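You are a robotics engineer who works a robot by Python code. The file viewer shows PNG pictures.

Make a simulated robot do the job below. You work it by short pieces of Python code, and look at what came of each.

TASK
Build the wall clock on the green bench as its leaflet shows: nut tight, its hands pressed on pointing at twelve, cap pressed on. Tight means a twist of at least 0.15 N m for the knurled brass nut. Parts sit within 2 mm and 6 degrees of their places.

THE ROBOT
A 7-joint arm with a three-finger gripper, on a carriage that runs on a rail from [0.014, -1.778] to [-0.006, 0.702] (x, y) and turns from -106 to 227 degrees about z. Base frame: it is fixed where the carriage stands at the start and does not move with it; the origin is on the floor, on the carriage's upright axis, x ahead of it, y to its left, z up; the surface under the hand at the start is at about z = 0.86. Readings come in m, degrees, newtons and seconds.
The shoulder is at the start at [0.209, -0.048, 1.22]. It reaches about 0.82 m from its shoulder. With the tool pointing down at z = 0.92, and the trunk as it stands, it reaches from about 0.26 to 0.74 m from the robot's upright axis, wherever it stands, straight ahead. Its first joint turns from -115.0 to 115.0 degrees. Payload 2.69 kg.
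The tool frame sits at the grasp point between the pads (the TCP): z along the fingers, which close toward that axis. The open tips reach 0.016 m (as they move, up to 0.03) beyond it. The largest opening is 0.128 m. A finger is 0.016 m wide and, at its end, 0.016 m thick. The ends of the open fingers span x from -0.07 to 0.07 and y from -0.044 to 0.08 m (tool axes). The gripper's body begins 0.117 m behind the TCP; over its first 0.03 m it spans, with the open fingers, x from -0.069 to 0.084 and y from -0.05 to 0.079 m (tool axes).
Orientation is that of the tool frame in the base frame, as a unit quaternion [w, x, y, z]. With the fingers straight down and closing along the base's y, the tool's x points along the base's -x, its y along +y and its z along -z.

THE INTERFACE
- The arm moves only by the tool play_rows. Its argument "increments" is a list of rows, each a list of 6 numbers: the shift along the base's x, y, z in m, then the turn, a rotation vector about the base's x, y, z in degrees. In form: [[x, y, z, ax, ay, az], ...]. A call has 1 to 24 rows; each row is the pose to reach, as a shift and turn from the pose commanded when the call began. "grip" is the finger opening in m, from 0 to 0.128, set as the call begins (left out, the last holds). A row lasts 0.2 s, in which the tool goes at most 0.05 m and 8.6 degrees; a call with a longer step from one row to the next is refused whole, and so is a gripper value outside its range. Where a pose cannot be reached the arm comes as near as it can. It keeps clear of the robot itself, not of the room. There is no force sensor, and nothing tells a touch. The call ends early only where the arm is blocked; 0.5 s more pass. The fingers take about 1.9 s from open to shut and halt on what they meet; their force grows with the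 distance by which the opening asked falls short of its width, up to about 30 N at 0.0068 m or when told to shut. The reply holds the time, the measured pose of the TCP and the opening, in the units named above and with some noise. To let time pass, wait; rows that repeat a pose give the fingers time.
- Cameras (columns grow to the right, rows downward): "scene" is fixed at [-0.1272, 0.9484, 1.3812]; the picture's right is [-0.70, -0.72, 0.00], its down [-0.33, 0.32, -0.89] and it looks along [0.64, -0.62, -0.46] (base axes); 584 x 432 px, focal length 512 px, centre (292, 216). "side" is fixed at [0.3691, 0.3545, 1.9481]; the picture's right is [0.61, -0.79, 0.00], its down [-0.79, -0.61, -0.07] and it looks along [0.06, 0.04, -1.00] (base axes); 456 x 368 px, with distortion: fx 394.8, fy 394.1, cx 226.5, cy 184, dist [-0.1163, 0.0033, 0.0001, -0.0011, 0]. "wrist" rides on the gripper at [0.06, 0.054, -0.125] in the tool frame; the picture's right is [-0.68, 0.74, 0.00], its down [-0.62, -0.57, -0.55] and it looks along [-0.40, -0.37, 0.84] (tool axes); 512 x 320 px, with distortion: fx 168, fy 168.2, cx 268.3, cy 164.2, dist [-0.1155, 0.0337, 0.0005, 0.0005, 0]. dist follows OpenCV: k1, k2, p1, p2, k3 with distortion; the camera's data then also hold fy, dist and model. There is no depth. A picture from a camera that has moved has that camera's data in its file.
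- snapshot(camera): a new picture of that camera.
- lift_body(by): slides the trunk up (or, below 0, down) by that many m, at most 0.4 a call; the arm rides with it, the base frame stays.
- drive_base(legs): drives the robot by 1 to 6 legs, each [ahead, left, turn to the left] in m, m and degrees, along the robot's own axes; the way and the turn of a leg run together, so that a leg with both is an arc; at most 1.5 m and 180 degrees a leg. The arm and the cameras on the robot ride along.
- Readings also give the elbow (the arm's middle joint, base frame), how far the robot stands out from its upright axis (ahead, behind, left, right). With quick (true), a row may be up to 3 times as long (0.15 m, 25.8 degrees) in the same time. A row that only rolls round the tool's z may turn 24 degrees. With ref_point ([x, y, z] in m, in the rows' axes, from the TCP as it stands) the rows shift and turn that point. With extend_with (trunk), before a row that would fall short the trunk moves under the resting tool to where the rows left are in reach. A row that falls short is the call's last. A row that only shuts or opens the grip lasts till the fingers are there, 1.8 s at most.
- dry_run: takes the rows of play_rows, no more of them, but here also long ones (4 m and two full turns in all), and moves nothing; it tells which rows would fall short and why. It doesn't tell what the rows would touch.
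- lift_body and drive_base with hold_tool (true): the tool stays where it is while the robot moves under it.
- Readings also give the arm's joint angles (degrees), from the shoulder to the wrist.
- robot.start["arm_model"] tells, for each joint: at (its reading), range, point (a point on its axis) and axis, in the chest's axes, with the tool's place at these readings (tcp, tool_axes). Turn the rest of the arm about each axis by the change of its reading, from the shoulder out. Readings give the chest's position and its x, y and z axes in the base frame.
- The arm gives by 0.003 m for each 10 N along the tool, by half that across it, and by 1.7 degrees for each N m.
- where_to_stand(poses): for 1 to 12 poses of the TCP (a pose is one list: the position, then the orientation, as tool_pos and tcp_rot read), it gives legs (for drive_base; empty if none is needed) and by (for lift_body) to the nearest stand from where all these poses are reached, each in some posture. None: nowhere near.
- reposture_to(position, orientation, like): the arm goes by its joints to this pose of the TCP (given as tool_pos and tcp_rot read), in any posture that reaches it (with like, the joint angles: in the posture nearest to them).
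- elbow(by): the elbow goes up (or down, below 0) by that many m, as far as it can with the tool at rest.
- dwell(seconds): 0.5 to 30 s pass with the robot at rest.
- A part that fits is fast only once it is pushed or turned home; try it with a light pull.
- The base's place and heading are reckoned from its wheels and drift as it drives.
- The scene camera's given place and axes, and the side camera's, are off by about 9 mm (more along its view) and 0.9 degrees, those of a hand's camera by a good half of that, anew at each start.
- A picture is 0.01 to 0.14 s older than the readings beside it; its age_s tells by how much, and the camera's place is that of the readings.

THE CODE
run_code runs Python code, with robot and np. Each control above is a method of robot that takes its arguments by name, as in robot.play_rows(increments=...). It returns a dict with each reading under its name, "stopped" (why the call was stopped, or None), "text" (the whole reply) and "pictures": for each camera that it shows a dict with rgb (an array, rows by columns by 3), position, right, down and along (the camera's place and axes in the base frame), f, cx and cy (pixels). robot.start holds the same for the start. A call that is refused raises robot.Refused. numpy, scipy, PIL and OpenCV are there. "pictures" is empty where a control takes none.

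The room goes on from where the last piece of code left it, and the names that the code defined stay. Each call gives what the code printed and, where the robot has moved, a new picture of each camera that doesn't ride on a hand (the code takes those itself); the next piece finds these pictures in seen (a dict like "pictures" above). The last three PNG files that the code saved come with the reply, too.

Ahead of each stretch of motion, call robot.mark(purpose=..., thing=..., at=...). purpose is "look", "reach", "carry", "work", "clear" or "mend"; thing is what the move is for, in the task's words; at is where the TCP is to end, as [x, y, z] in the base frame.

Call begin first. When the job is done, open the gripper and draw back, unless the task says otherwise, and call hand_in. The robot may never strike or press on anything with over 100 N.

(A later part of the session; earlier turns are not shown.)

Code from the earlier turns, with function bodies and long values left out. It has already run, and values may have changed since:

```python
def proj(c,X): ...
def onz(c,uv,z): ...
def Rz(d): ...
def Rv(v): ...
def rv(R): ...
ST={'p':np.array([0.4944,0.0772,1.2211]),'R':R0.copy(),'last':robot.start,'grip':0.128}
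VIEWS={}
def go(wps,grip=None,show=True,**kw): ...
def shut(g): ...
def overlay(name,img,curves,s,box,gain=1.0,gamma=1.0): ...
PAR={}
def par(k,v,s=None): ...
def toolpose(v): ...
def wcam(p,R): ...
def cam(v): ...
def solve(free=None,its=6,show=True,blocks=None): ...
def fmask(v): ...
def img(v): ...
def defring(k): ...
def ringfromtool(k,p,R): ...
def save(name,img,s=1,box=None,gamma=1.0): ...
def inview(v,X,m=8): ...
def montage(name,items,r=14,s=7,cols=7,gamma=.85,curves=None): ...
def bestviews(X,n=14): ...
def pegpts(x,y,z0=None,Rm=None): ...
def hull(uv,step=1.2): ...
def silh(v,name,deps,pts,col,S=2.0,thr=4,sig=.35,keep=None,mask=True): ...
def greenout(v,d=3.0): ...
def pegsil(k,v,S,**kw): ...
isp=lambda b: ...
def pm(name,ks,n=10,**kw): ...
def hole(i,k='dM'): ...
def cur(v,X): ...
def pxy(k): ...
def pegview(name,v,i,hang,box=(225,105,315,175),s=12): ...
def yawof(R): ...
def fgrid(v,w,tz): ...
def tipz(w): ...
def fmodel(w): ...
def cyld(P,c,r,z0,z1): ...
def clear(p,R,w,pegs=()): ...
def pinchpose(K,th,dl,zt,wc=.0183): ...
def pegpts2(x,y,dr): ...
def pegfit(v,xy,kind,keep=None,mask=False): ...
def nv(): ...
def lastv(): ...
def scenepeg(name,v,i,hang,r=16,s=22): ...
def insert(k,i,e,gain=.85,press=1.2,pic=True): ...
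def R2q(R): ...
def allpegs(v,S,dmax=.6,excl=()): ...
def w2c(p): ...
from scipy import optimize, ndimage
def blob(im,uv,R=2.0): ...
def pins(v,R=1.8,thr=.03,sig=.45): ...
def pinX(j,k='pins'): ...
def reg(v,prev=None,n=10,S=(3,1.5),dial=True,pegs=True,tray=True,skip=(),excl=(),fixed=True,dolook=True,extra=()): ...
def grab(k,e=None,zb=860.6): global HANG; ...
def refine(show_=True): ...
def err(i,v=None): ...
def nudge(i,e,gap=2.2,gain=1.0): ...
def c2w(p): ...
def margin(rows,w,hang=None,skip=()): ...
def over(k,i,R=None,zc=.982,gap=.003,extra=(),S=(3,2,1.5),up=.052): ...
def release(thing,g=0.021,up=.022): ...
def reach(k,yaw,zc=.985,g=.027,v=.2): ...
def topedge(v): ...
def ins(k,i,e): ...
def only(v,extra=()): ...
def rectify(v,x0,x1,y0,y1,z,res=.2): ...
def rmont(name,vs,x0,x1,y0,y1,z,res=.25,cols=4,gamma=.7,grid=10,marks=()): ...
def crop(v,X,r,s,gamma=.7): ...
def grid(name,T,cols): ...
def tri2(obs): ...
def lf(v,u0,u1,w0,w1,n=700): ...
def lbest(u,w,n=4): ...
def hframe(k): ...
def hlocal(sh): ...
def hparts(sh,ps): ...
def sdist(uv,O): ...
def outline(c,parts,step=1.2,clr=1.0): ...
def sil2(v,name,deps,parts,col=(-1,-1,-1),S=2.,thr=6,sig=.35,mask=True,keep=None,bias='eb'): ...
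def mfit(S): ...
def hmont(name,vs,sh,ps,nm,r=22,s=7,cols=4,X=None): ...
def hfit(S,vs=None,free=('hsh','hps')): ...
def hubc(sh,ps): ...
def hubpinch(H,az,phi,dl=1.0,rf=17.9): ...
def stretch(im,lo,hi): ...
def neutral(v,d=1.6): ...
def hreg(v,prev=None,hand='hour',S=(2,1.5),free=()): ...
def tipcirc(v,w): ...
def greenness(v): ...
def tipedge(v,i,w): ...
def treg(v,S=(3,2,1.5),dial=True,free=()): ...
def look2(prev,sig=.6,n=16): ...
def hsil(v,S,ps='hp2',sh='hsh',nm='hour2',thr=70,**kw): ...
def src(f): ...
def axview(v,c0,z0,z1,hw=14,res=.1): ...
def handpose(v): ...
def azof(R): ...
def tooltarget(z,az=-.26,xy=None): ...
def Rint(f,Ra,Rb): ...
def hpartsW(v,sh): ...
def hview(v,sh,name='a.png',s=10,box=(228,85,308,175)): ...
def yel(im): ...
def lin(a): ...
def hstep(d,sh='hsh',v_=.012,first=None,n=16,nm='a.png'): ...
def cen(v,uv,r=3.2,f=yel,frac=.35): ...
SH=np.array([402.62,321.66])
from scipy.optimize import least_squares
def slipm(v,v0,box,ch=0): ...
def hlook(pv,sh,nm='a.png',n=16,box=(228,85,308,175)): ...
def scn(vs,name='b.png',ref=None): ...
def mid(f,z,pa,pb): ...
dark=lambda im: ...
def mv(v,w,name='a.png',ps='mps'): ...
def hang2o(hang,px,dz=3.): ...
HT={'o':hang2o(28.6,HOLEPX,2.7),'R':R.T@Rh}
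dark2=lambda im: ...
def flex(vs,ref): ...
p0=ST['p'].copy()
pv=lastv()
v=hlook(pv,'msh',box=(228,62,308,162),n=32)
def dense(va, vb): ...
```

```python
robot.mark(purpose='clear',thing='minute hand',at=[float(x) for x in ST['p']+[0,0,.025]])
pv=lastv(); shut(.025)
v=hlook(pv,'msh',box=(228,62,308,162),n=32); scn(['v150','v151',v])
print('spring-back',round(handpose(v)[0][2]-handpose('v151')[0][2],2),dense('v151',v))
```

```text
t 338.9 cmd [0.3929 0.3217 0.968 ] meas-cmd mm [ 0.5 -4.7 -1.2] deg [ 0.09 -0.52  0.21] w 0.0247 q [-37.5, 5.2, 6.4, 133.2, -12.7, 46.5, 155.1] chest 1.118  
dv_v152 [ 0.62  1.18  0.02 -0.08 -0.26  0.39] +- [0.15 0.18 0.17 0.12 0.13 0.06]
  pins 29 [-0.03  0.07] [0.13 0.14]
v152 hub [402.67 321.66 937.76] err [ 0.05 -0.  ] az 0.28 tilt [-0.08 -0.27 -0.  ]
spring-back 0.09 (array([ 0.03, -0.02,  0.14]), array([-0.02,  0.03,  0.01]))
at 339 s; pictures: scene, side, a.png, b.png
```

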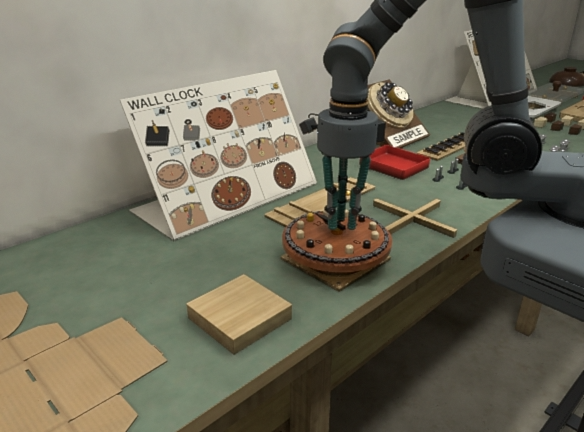

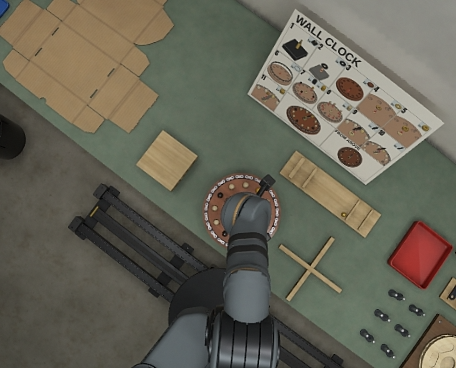

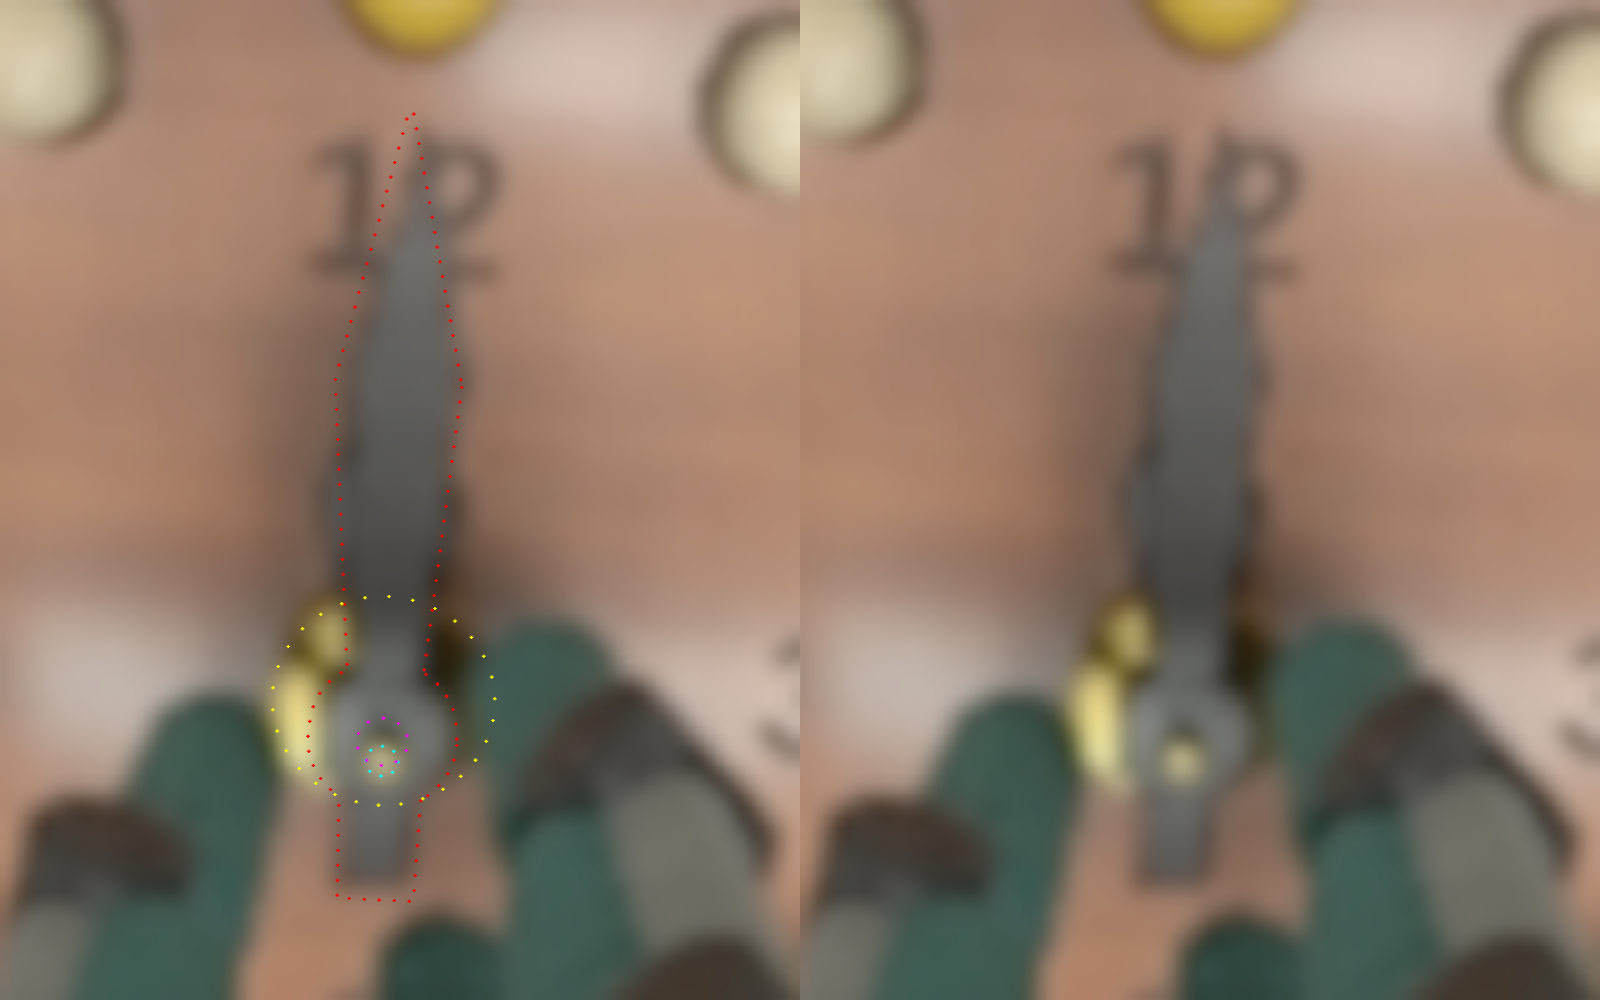

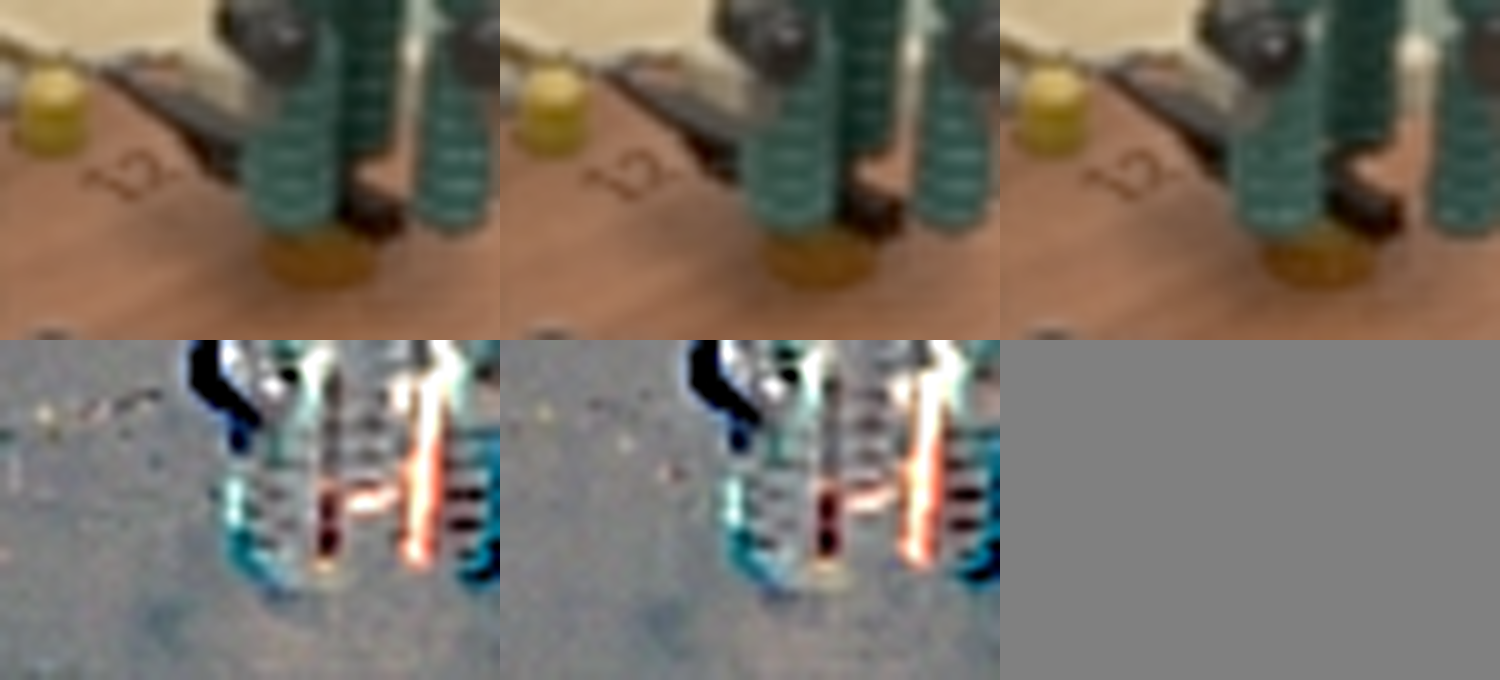

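```python
robot.mark(purpose='work',thing='minute hand',at=[float(x) for x in ST['p']+[0,0,.0006]])
pv=lastv(); shut(.014)
v=hlook(pv,'msh',box=(228,62,308,162),n=32); print('on closing',round(handpose(v)[0][2]-handpose(pv)[0][2],2),dense(pv,v))
pv=v; go([(ST['p']+[0,0,.0006],None,.002)],hold=1)
v=hlook(pv,'msh',box=(228,62,308,162),n=32); print('under pull',round(handpose(v)[0][2]-handpose(pv)[0][2],2),dense(pv,v)); scn(['v152',pv,v])
```

```text
t 340.0 cmd [0.3929 0.3217 0.968 ] meas-cmd mm [ 0.4 -4.4 -1.2] deg [ 0.03 -0.67  0.21] w 0.0196 q [-37.6, 5.2, 6.4, 133.2, -12.8, 46.4, 155.3] chest 1.1196  
dv_v153 [ 0.89  1.22 -0.03 -0.13 -0.28  0.61] +- [0.15 0.18 0.17 0.12 0.13 0.06]
  pins 29 [-0.05  0.08] [0.16 0.13]
v153 hub [402.94 321.72 937.71] err [0.32 0.06] az 0.51 tilt [-0.13 -0.28 -0.  ]
on closing -0.05 (array([ 0.25,  0.06, -0.16]), array([-0.04, -0.09,  0.25]))
t 341.6 cmd [0.3929 0.3217 0.9686] meas-cmd mm [ 0.3 -4.3  1.1] deg [ 0.09 -0.52  0.21] w 0.0196 q [-37.5, 5.2, 6.1, 132.9, -12.9, 47.1, 154.9] chest 1.1197  
dv_v154 [ 0.95  1.31  1.47 -0.04 -0.29  0.61] +- [0.16 0.18 0.17 0.12 0.13 0.06]
  pins 30 [-0.04  0.09] [0.14 0.14]
v154 hub [403.   321.84 939.82] err [0.38 0.18] az 0.5 tilt [-0.04 -0.29 -0.  ]
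under pull 2.11 (array([0.08, 0.09, 2.26]), array([0.08, 0.06, 0.  ]))
at 342 s; pictures: scene, side, a.png, b.png
```

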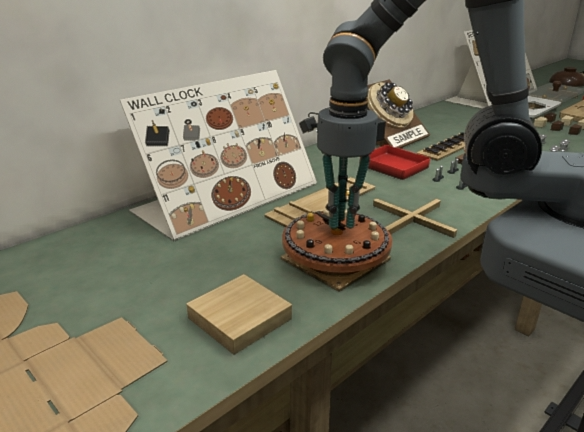

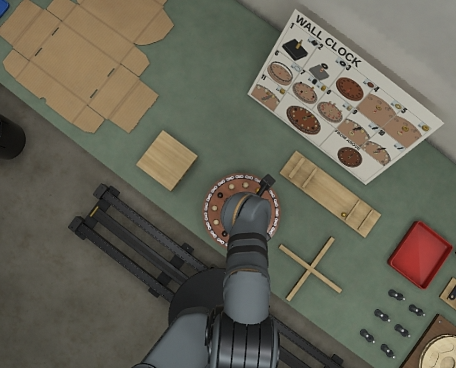

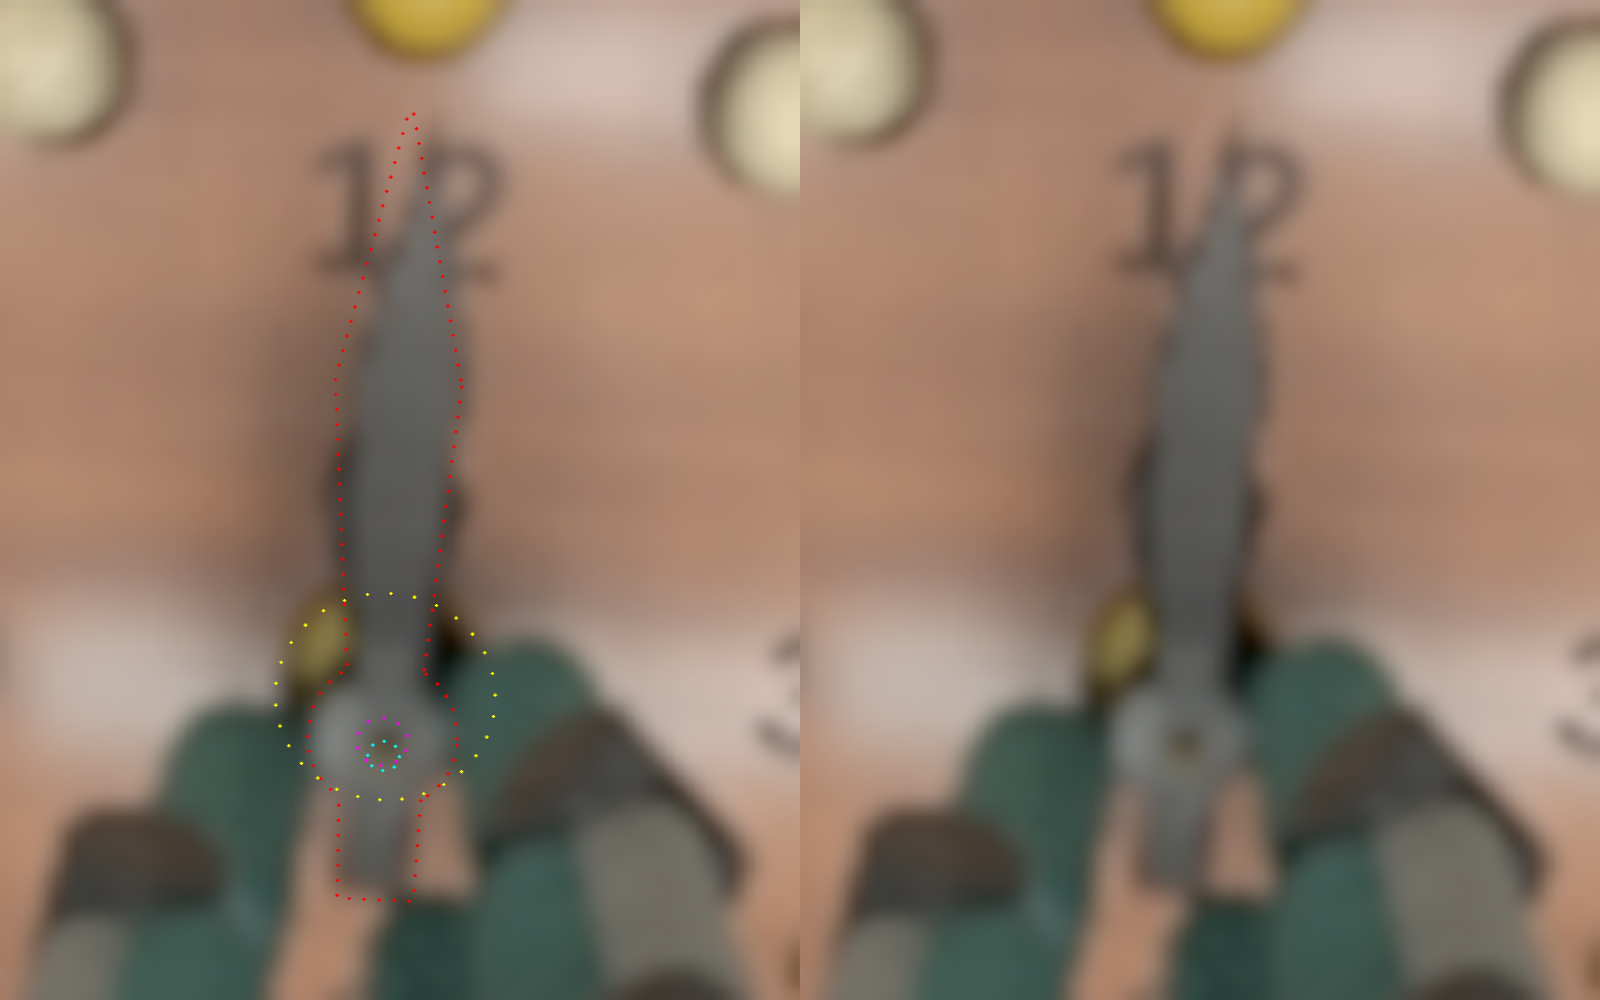

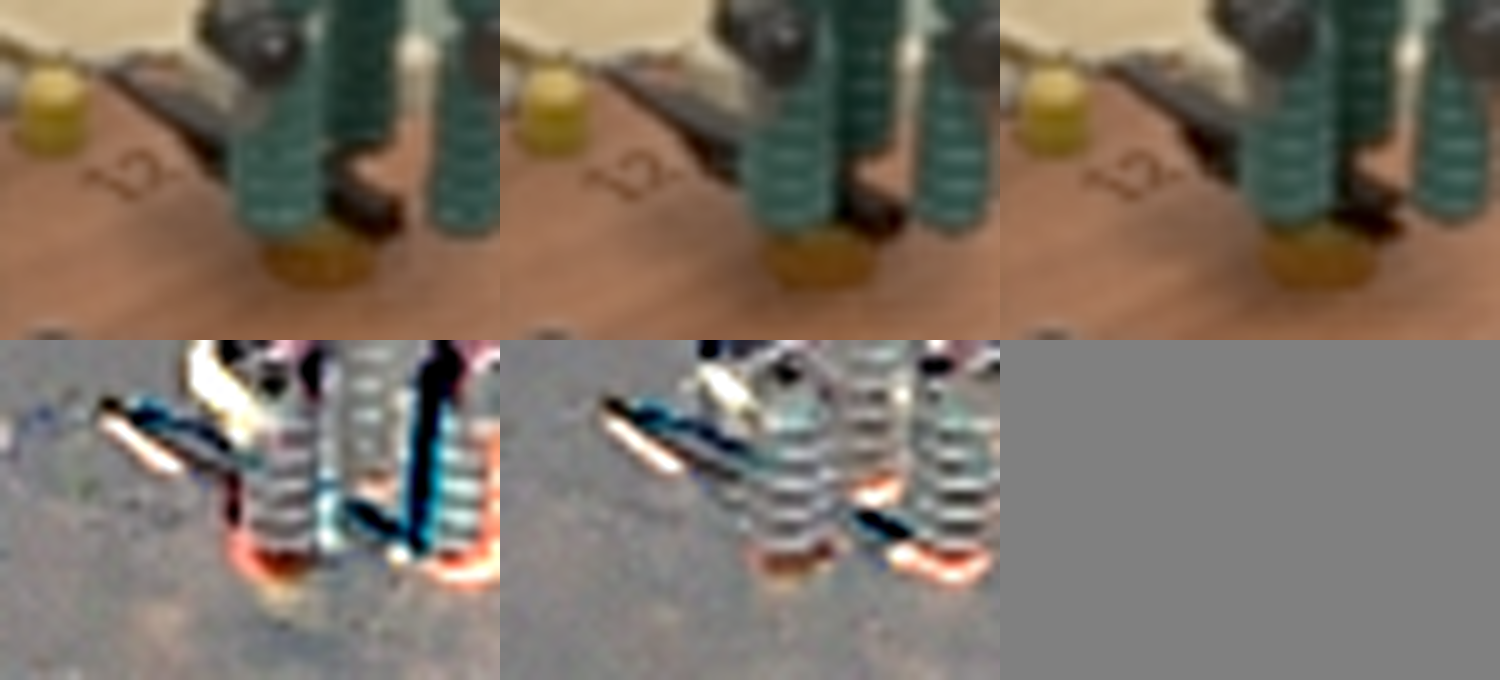

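```python
am=robot.start['arm_model']; print(am if len(str(am))<2500 else str(am)[:2500])
Q={'v124':([-36.5,3.6,4.3,131.6,-13.7,50.7,154.3],1.1196),'v125':([-36.6,3.8,5.2,132.2,-13.2,49.0,154.7],1.1196),'v126':([-36.6,4.0,6.1,133.3,-12.6,46.6,155.1],1.1196),
'v127':([-36.7,4.2,7.1,133.7,-12.0,45.2,155.4],1.1195),'v128':([-36.7,4.2,7.2,133.9,-11.8,44.5,155.5],1.1199),'v129':([-36.7,4.3,7.4,134.2,-11.6,43.9,155.5],1.1198),
'v130':([-36.7,4.3,7.4,133.7,-11.8,45.0,155.2],1.1192),'v131':([-36.8,4.3,6.9,133.9,-12.1,45.0,155.5],1.1194),'v132':([-36.8,4.0,4.7,132.2,-13.4,49.5,154.4],1.1193),
'v133':([-36.7,4.2,5.5,132.8,-12.9,47.9,154.6],1.1193),'v134':([-37.1,4.7,7.3,134.4,-11.8,43.7,155.8],1.12),'v135':([-37.1,4.7,7.2,134.3,-11.9,44.2,155.6],1.1196),
'v136':([-37.0,4.7,7.3,134.3,-11.8,44.1,155.6],1.1198),'v137':([-36.9,4.3,3.4,131.0,-14.2,52.6,153.8],1.1198),
'v142':([-37.1,4.5,4.8,131.5,-13.8,50.4,154.3],1.1199),'v143':([-37.2,4.8,5.7,132.4,-13.2,48.2,154.8],1.1199),'v144':([-37.4,5.0,6.3,133.2,-12.9,46.4,155.4],1.1181),
'v145':([-37.5,5.0,6.4,133.4,-12.8,46.0,155.5],1.118),'v146':([-37.3,5.0,6.4,133.2,-12.7,46.5,155.1],1.1179),'v147':([-37.3,5.0,6.3,133.0,-12.8,46.9,155.1],1.118),
'v148':([-37.2,4.8,4.9,131.6,-13.7,50.2,154.2],1.118),'v149':([-37.3,5.0,5.7,132.6,-13.2,48.1,154.7],1.118),'v150':([-37.5,5.3,6.4,133.4,-12.6,45.9,155.3],1.1181),
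'v151':([-37.5,5.2,6.4,133.2,-12.7,46.5,155.1],1.1179),'v152':([-37.5,5.2,6.4,133.2,-12.7,46.5,155.1],1.118),'v153':([-37.6,5.2,6.4,133.2,-12.8,46.4,155.3],1.1196),'v154':([-37.5,5.2,6.1,132.9,-12.9,47.1,154.9],1.1197)}
```

```text
{'at': [17.95, -41.66, 8.33, 94.84, -27.23, 91.69, -3.48], 'range': [[-112.0, 112.0], [-135.0, 135.0], [-18.0, 155.0], [2.0, 147.0], [-164.0, 164.0], [-164.0, 164.0], [-172.0, 172.0]], 'point': [[0.06, 0.0, -0.1], [0.2094, -0.0484, -0.02], [0.2094, -0.0484, 0.0], [0.2793, -0.0177, 0.2791], [0.3531, 0.0147, 0.2963], [0.4944, 0.0768, 0.2602], [0.4944, 0.0768, 0.1902]], 'axis': [[0.0, 0.0, -1.0], [0.0, 0.0, -1.0], [-0.4021, 0.9156, 0.0], [-0.4021, 0.9156, 0.0], [0.8916, 0.3915, -0.2277], [0.0537, 0.8645, -0.4997], [0.0002, 0.0005, -1.0]], 'slides': [False, False, False, False, False, False, False], 'tcp': [0.4944, 0.0769, -0.0198], 'tool_axes': [[-1.0, 0.0012, -0.0002], [0.0012, 1.0, 0.0005], [0.0002, 0.0005, -1.0]]}
at 342 s; pictures: none, as the robot has not moved
```

```python
def FK(q):
    p=np.array(am['tcp'],float); 
    for i in range(6,-1,-1):
        a=np.array(am['axis'][i],float); a/=np.linalg.norm(a); o=np.array(am['point'][i]); p=o+Rv(a*(q[i]-am['at'][i]))@(p-o)
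    return p
for k,(q,cz) in Q.items():
    z=FK(q)[2]*1e3; tz=toolpose(k)[0][2]*1e3; cm=VIEWS[k]['cmd'][0][2]*1e3
    print(k,'chest %.1f  armz-true %.2f  arm+chest-true %.2f  arm+chest-cmd %.2f  dvz %.2f'%(cz*1e3,z+1119.6-tz,z+cz*1e3-tz,z+cz*1e3-cm,PAR['dv_'+k][2]))
```

```text
v124 chest 1119.6  armz-true -0.05  arm+chest-true -0.05  arm+chest-cmd -1.82  dvz -0.18
v125 chest 1119.6  armz-true 0.10  arm+chest-true 0.10  arm+chest-cmd -0.80  dvz 0.69
v126 chest 1119.6  armz-true -0.32  arm+chest-true -0.32  arm+chest-cmd -1.11  dvz 0.81
v127 chest 1119.5  armz-true -0.09  arm+chest-true -0.19  arm+chest-cmd -1.71  dvz 0.06
v128 chest 1119.9  armz-true -0.19  arm+chest-true 0.11  arm+chest-cmd 1.66  dvz 3.14
v129 chest 1119.8  armz-true -0.60  arm+chest-true -0.40  arm+chest-cmd 2.30  dvz 4.29
v130 chest 1119.2  armz-true 0.39  arm+chest-true -0.01  arm+chest-cmd -3.10  dvz -1.50
v131 chest 1119.4  armz-true -0.02  arm+chest-true -0.22  arm+chest-cmd -1.66  dvz 0.14
v132 chest 1119.3  armz-true 0.23  arm+chest-true -0.07  arm+chest-cmd -1.57  dvz 0.10
v133 chest 1119.3  armz-true -0.27  arm+chest-true -0.57  arm+chest-cmd -1.59  dvz 0.58
v134 chest 1120.0  armz-true -0.49  arm+chest-true -0.09  arm+chest-cmd 2.34  dvz 4.02
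v135 chest 1119.6  armz-true 0.12  arm+chest-true 0.12  arm+chest-cmd -2.55  dvz -1.08
v136 chest 1119.8  armz-true -0.12  arm+chest-true 0.08  arm+chest-cmd -2.78  dvz -1.27
v137 chest 1119.8  armz-true 0.10  arm+chest-true 0.30  arm+chest-cmd -1.41  dvz -0.12
v142 chest 1119.9  armz-true -0.42  arm+chest-true -0.12  arm+chest-cmd -0.80  dvz 0.91
v143 chest 1119.9  armz-true -0.15  arm+chest-true 0.15  arm+chest-cmd -0.81  dvz 0.63
v144 chest 1118.1  armz-true -0.40  arm+chest-true -1.90  arm+chest-cmd -0.18  dvz 3.32
v145 chest 1118.0  armz-true -0.45  arm+chest-true -2.05  arm+chest-cmd 0.68  dvz 4.32
v146 chest 1117.9  armz-true -0.03  arm+chest-true -1.73  arm+chest-cmd -3.62  dvz -0.30
v147 chest 1118.0  armz-true -0.15  arm+chest-true -1.75  arm+chest-cmd -3.17  dvz 0.17
v148 chest 1118.0  armz-true 0.37  arm+chest-true -1.23  arm+chest-cmd -2.22  dvz 0.59
v149 chest 1118.0  armz-true -0.36  arm+chest-true -1.96  arm+chest-cmd -3.05  dvz 0.50
v150 chest 1118.1  armz-true -0.13  arm+chest-true -1.63  arm+chest-cmd 1.18  dvz 4.40
v151 chest 1117.9  armz-true 0.04  arm+chest-true -1.66  arm+chest-cmd -3.32  dvz -0.07
v152 chest 1118.0  armz-true -0.05  arm+chest-true -1.65  arm+chest-cmd -3.22  dvz 0.02
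v153 chest 1119.6  armz-true 0.01  arm+chest-true 0.01  arm+chest-cmd -1.61  dvz -0.03
v154 chest 1119.7  armz-true 0.12  arm+chest-true 0.22  arm+chest-cmd 0.10  dvz 1.47
at 342 s; pictures: none, as the robot has not moved
```

```python
def bladeaz(v,z=940.):
    Rr=rectify(v,412,452,310,334,z,.1)[...,0]; ys=334-np.arange(Rr.shape[0])*.1; out=[]
    for xx in (433,436,439,442):
        col=Rr[:,int((xx-412)/.1)-10:int((xx-412)/.1)+10].mean(1); g=np.gradient(ndimage.gaussian_filter1d(col,3))
        w1=np.clip(-g*(ys>322),0,None); w2=np.clip(g*(ys<321),0,None); w1=np.clip(w1-.5*w1.max(),0,None); w2=np.clip(w2-.5*w2.max(),0,None)
        out.append(np.degrees((((w1*ys).sum()/w1.sum()+(w2*ys).sum()/w2.sum())/2-SH[1])/(xx-SH[0])))
    return np.mean(out)
def bgd(va,vb):
    pa,Ra=toolpose(va); ca=wcam(pa,Ra); hp=lambda a:ndimage.gaussian_filter(a,.6)-ndimage.gaussian_filter(a,3.5)
    A=hp(np.asarray(img(va),np.float64).mean(2)); Bm=ndimage.spline_filter(hp(np.asarray(img(vb),np.float64).mean(2))); U=[];X=[]
    for (x0,y0,x1,y1),z in (((12,62,165,160),.885),((352,42,490,180),.877)):
        yy,xx=np.mgrid[y0:y1,x0:x1]; uv=np.c_[xx.ravel(),yy.ravel()]; uv=uv[np.abs(A[uv[:,1],uv[:,0]])>3]; U.append(uv); X.append(onz(ca,uv.astype(float),z))
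    U=np.vstack(U);X=np.vstack(X); a=A[U[:,1],U[:,0]]
    def f(p):
        c=wcam(pa+p[:3]*1e-3,Rv(p[3:6])@Ra); u=proj(c,X); return np.r_[p[6]*ndimage.map_coordinates(Bm,[u[:,1],u[:,0]],order=3,prefilter=False)-a,p[3:5]*2]
    pb,Rb=toolpose(vb); s=least_squares(f,np.r_[(pb-pa)*1e3+.001,rv(Rb@Ra.T)+.001,1],loss='soft_l1',f_scale=2).x
    return (s[:3]+(Rv(s[3:6])@Ra-Ra)@HT['o']).round(2),s[3:6].round(2)
vs=['v%d'%i for i in range(142,155)]
for a,b in zip(vs[:-1],vs[1:]):
    d,r=dense(a,b); d2,r2=bgd(a,b); z=handpose(b)[0][2]+2.5
    print(b,'hand az to dial %.2f'%bladeaz(b,z),'| tool vs dial',d,r[2],'| tool vs bench',d2,r2[2],'| clock moved',(d2-d).round(2),'turned %.2f'%(r2[2]-r[2]))
```

```text
v143 hand az to dial -0.33 | tool vs dial [ 0.22 -1.01 -7.09] 0.01 | tool vs bench [ 0.24 -1.42 -7.05] -0.01 | clock moved [ 0.02 -0.41  0.04] turned -0.02
v144 hand az to dial -0.36 | tool vs dial [ 0.14  0.07 -4.39] 0.08 | tool vs bench [-0.07 -0.18 -4.43] 0.02 | clock moved [-0.21 -0.25 -0.04] turned -0.06
v145 hand az to dial -0.51 | tool vs dial [-0.08  0.04 -0.89] 0.14 | tool vs bench [-0.16  0.03 -1.03] 0.07 | clock moved [-0.08 -0.01 -0.14] turned -0.07
v146 hand az to dial -0.42 | tool vs dial [-0.03 -0.03 -0.15] 0.14 | tool vs bench [-0.18  0.04 -0.05] -0.03 | clock moved [-0.15  0.07  0.1 ] turned -0.17
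v147 hand az to dial -0.42 | tool vs dial [-0.05 -0.02  1.03] 0.0 | tool vs bench [-0.06 -0.04  1.13] -0.07 | clock moved [-0.01 -0.02  0.1 ] turned -0.07
v148 hand az to dial 0.02 | tool vs dial [0.15 0.26 9.89] 0.01 | tool vs bench [0.03 0.22 9.96] 0.03 | clock moved [-0.12 -0.04  0.07] turned 0.02
v149 hand az to dial -0.56 | tool vs dial [-0.26 -0.34 -5.92] -0.02 | tool vs bench [-0.21 -0.71 -5.92] -0.04 | clock moved [ 0.05 -0.37  0.  ] turned -0.02
v150 hand az to dial -0.53 | tool vs dial [ 0.16  0.08 -5.19] 0.03 | tool vs bench [ 0.18  0.1  -5.27] 0.03 | clock moved [ 0.02  0.02 -0.08] turned 0.00
v151 hand az to dial -0.51 | tool vs dial [-0.01  0.   -0.01] 0.06 | tool vs bench [0.03 0.03 0.09] 0.01 | clock moved [0.04 0.03 0.1 ] turned -0.05
v152 hand az to dial -0.53 | tool vs dial [ 0.03 -0.02  0.14] 0.01 | tool vs bench [-0.   -0.03  0.09] 0.0 | clock moved [-0.03 -0.01 -0.05] turned -0.01
v153 hand az to dial -0.53 | tool vs dial [ 0.25  0.06 -0.16] 0.25 | tool vs bench [ 0.01  0.21 -0.06] 0.03 | clock moved [-0.24  0.15  0.1 ] turned -0.22
v154 hand az to dial -0.35 | tool vs dial [0.08 0.09 2.26] 0.0 | tool vs bench [-0.02  0.11  2.24] -0.03 | clock moved [-0.1   0.02 -0.02] turned -0.03
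at 342 s; pictures: none, as the robot has not moved
```

```python
p,R=toolpose('v154'); HT['o']=R.T@(np.r_[SH,939.85]-p*1e3); HT['R']=R.T@Rz(-.45); print(HT['o'].round(2))
robot.mark(purpose='mend',thing='minute hand',at=[float(x) for x in ST['p']+[0,0,.009]])
p0=ST['p'].copy(); pv=lastv(); go([(p0+[0,0,.009],None,.02)])
v=hlook(pv,'msh',n=24); hview(v,'msh','a.png',box=(228,62,308,162),s=9); scn(['v142','v148',v])
print('hole',cen(v,(266,135.4),2.3,f=dark2,frac=.4).round(2),proj(cam('tool'),(HT['o']-[0,0,3])*1e-3).round(2))
```

```text
[ 7.13  4.42 28.72]
t 343.2 cmd [0.3929 0.3217 0.9776] meas-cmd mm [ 0.5 -3.1 -1.2] deg [ 0.09 -0.52  0.26] w 0.0196 q [-37.4, 5.0, 5.1, 131.9, -13.6, 49.6, 154.3] chest 1.1196  
dv_v155 [ 0.99  1.43  0.66 -0.04 -0.2   0.62] +- [0.18 0.2  0.18 0.12 0.13 0.06]
  pins 29 [-0.05  0.06] [0.17 0.12]
v155 hub [402.6  321.74 948.03] err [-0.02  0.08] az -0.44 tilt [ 0.    0.08 -0.  ]
hole [265.63 135.9 ] [[265.89 136.07]]
at 343 s; pictures: scene, side, a.png, b.png
```

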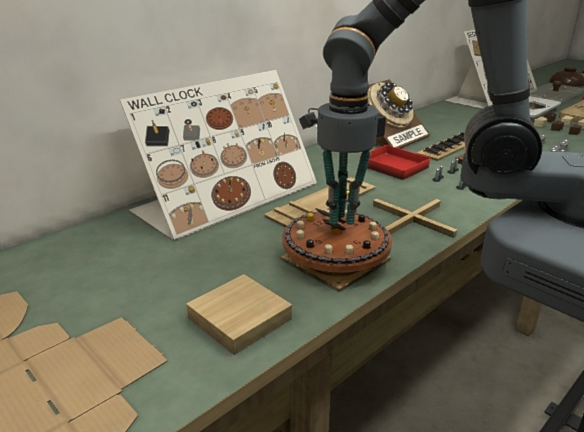

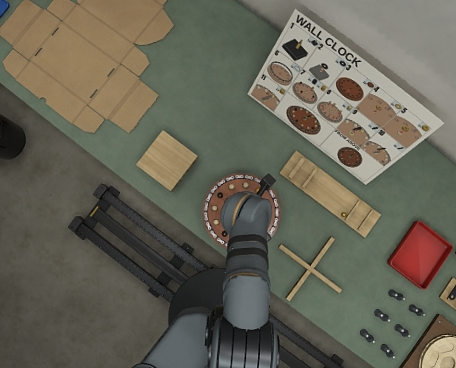

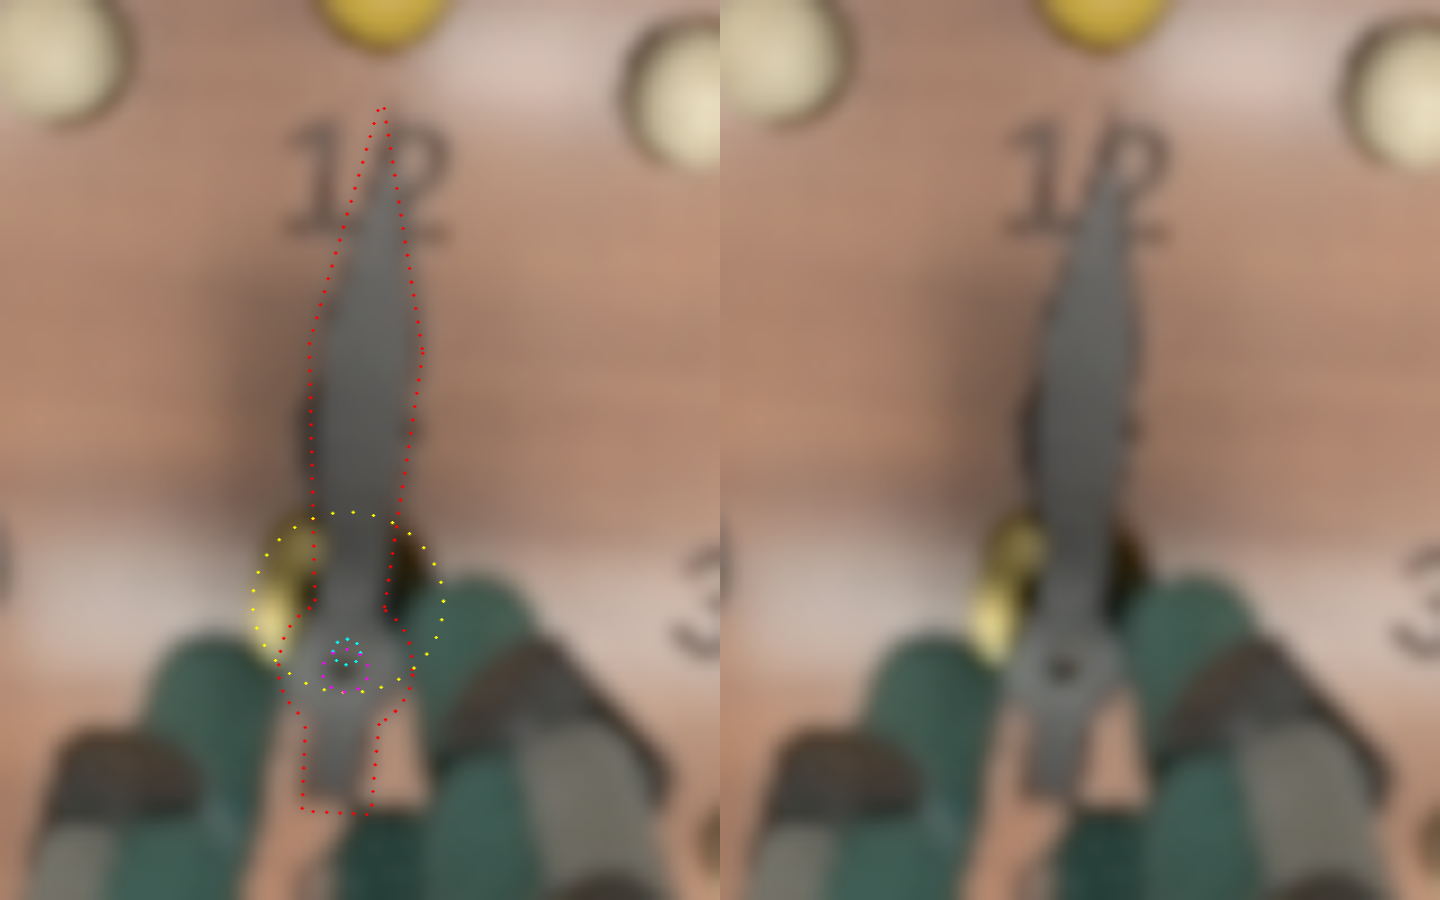

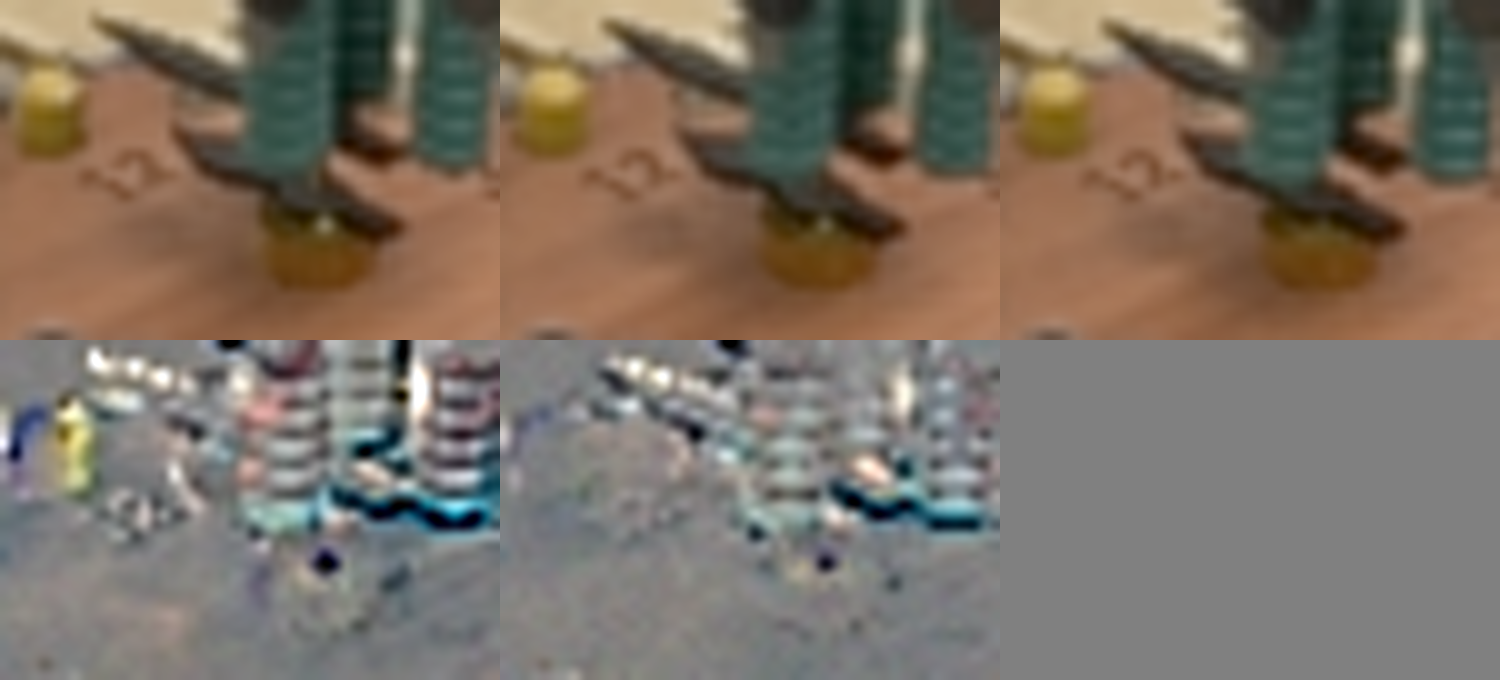

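```python
robot.mark(purpose='work',thing='minute hand',at=[float(x) for x in ST['p']+[-.0001,-.0002,-.0104]])
p0=ST['p'].copy(); pv=lastv(); go([(p0+[-.0001,-.0002,-.0053],None,.007)])
v=hlook(pv,'msh'); hview(v,'msh','c.png',box=(246,112,286,158),s=15); o=handpose(v)[0]
assert o[2]<944 and PAR['dv_'+v][2]<1.7
e=o[:2]-SH; p0=ST['p'].copy(); pv=v; go([(p0+np.r_[-.5*e,-(o[2]-937.65)-4.0]*1e-3,None,.008)],hold=1)
v=hlook(pv,'msh',n=24); hview(v,'msh','a.png',box=(228,62,308,162),s=9); scn(['v150','v152',v])
```

```text
t 344.8 cmd [0.3928 0.3215 0.9723] meas-cmd mm [ 0.9 -2.6 -1.9] deg [ 0.09 -0.52  0.26] w 0.0196 q [-37.5, 5.2, 5.8, 132.6, -13.1, 47.9, 154.7] chest 1.1196  
dv_v156 [ 1.    1.5   0.71 -0.09 -0.18  0.62] +- [0.17 0.2  0.19 0.12 0.14 0.06]
  pins 26 [-0.08  0.07] [0.12 0.14]
v156 hub [402.51 321.62 942.77] err [-0.11 -0.04] az -0.44 tilt [-0.04  0.11  0.  ]
t 346.5 cmd [0.3928 0.3215 0.9632] meas-cmd mm [-0.2 -3.2  2.8] deg [ 0.37 -0.9   0.26] w 0.0196 q [-37.6, 5.5, 6.3, 133.6, -12.5, 45.6, 155.1] chest 1.1192  
dv_v157 [ 0.94  1.45  4.35  0.   -0.5   0.71] +- [0.15 0.17 0.17 0.12 0.13 0.06]
  pins 30 [-0.05  0.16] [0.19 0.12]
v157 hub [402.68 321.67 937.35] err [0.06 0.01] az -0.35 tilt [ 0.05 -0.22  0.  ]
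at 347 s; pictures: scene, side, c.png, a.png, b.png
```

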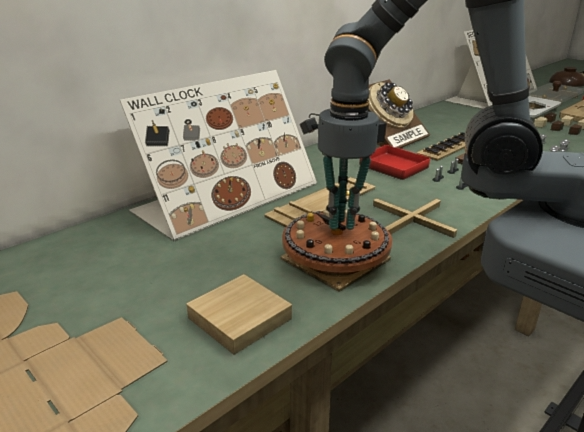

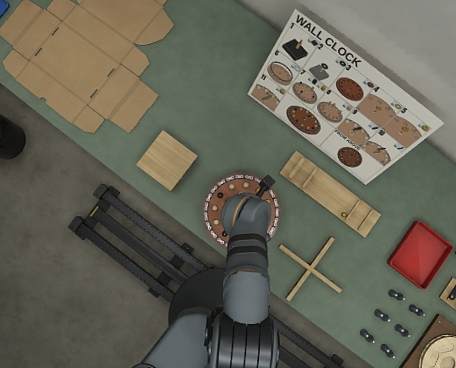

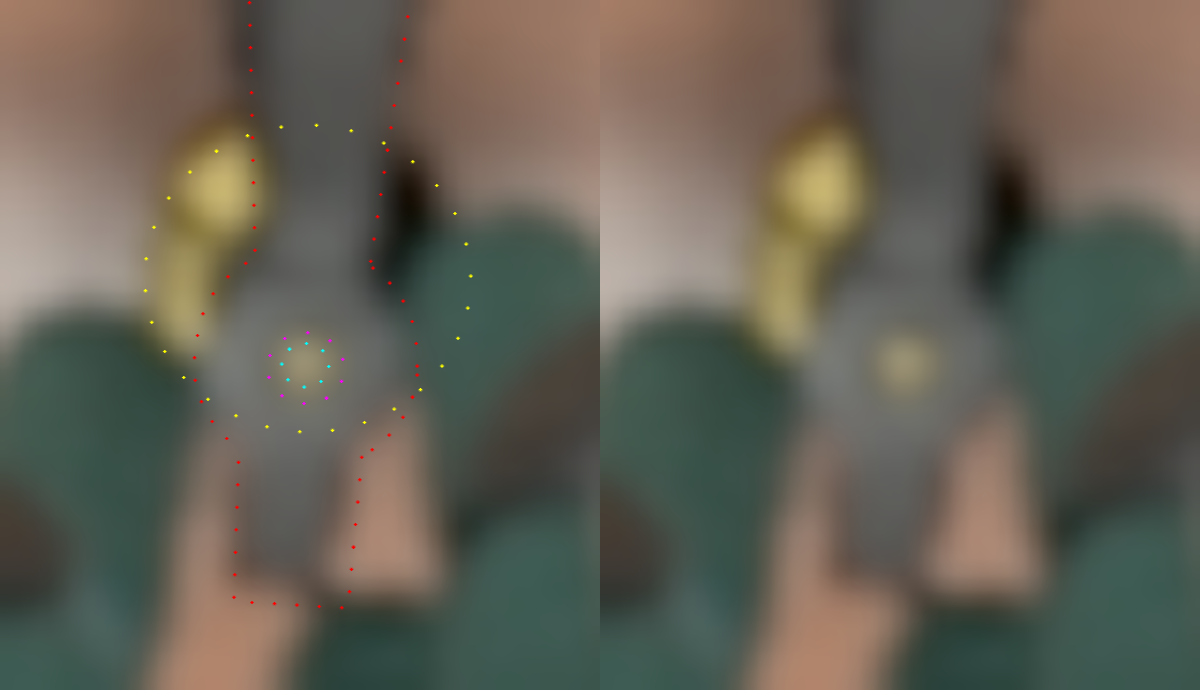

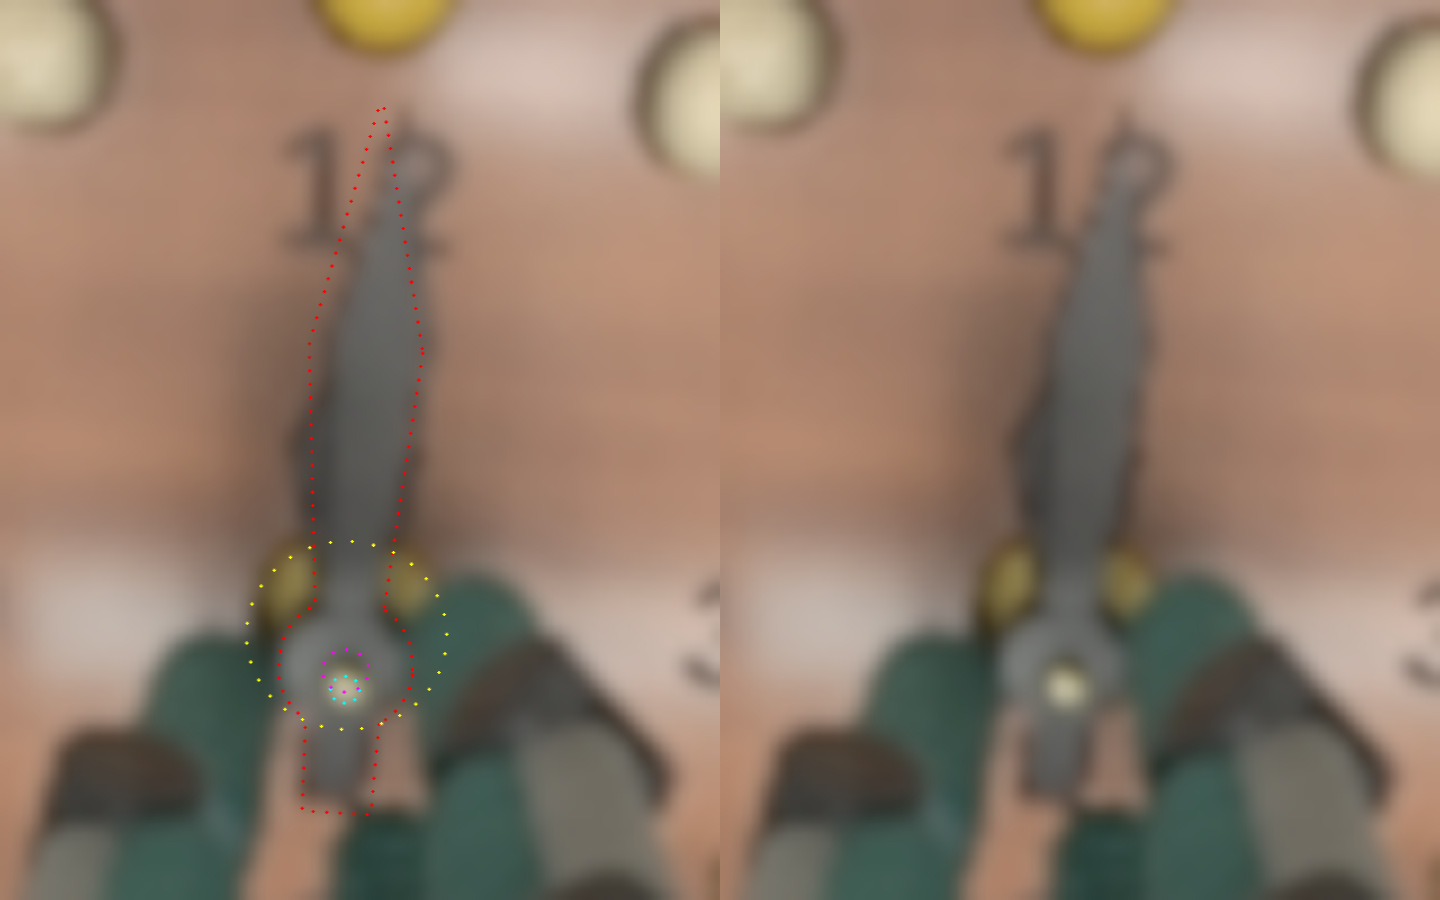

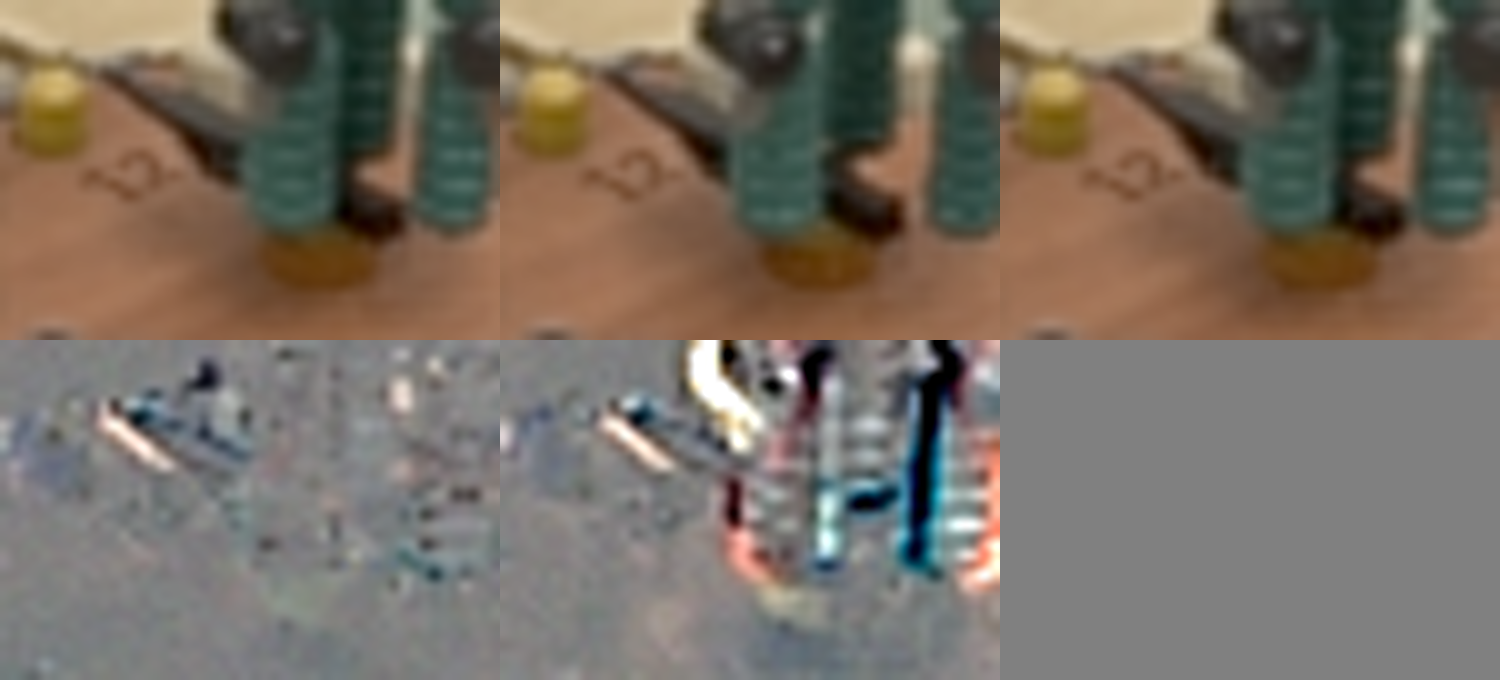

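```python
def fitaz(v,z):
    par('mpD',[SH[0],SH[1],z,-1,0,0],[.2,.3,.1,4,.1,.1])
    for S in (3,2,1.5):
        sil2(v,'minD',['msh','mpD'],lambda:hparts('msh','mpD'),col=(-1,-.5,-.2),S=S,thr=6,sig=.3,mask=False,keep=lambda P,n:((P[:,1]>90)&(P[:,1]<104))|(P[:,1]>145))
        solve(free=['mpD'],blocks=lambda k:k==('e',v,'minD'),show=False)
    return PAR['mpD'][[1,3]].round(2)
for w_ in ('v142','v144','v145','v146','v147','v148','v150','v151','v152','v153','v154','v155','v156','v157'):
    print(w_,fitaz(w_,max(handpose(w_)[0][2],937.5)),'tool yaw',PAR['dv_'+w_][5].round(2))
print(dense('v156','v157'),bgd('v156','v157'))
grid('a.png',[overlay(None,img(w_),[],7,(240,62,296,162),gamma=.7) for w_ in ('v150','v155','v156','v157')],4)
```

```text
v142 [322.31  -0.03] tool yaw -0.04
v144 [321.58  -0.35] tool yaw 0.04
v145 [321.64  -0.69] tool yaw 0.17
v146 [321.64  -0.55] tool yaw 0.29
v147 [321.64  -0.57] tool yaw 0.28
v148 [321.86  -0.66] tool yaw 0.3
v150 [321.65  -0.79] tool yaw 0.3
v151 [321.71  -0.87] tool yaw 0.38
v152 [321.78  -0.98] tool yaw 0.39
v153 [321.66  -0.88] tool yaw 0.61
v154 [321.76  -1.15] tool yaw 0.61
v155 [322.01  -1.53] tool yaw 0.62
v156 [321.93  -2.24] tool yaw 0.62
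v157 [321.77  -2.51] tool yaw 0.71
(array([ 0.08, -0.02, -5.03]), array([ 0.19, -0.42,  0.08])) (array([ 0.21, -0.3 , -5.13]), array([ 0.25, -0.39,  0.06]))
at 347 s; pictures: a.png
```

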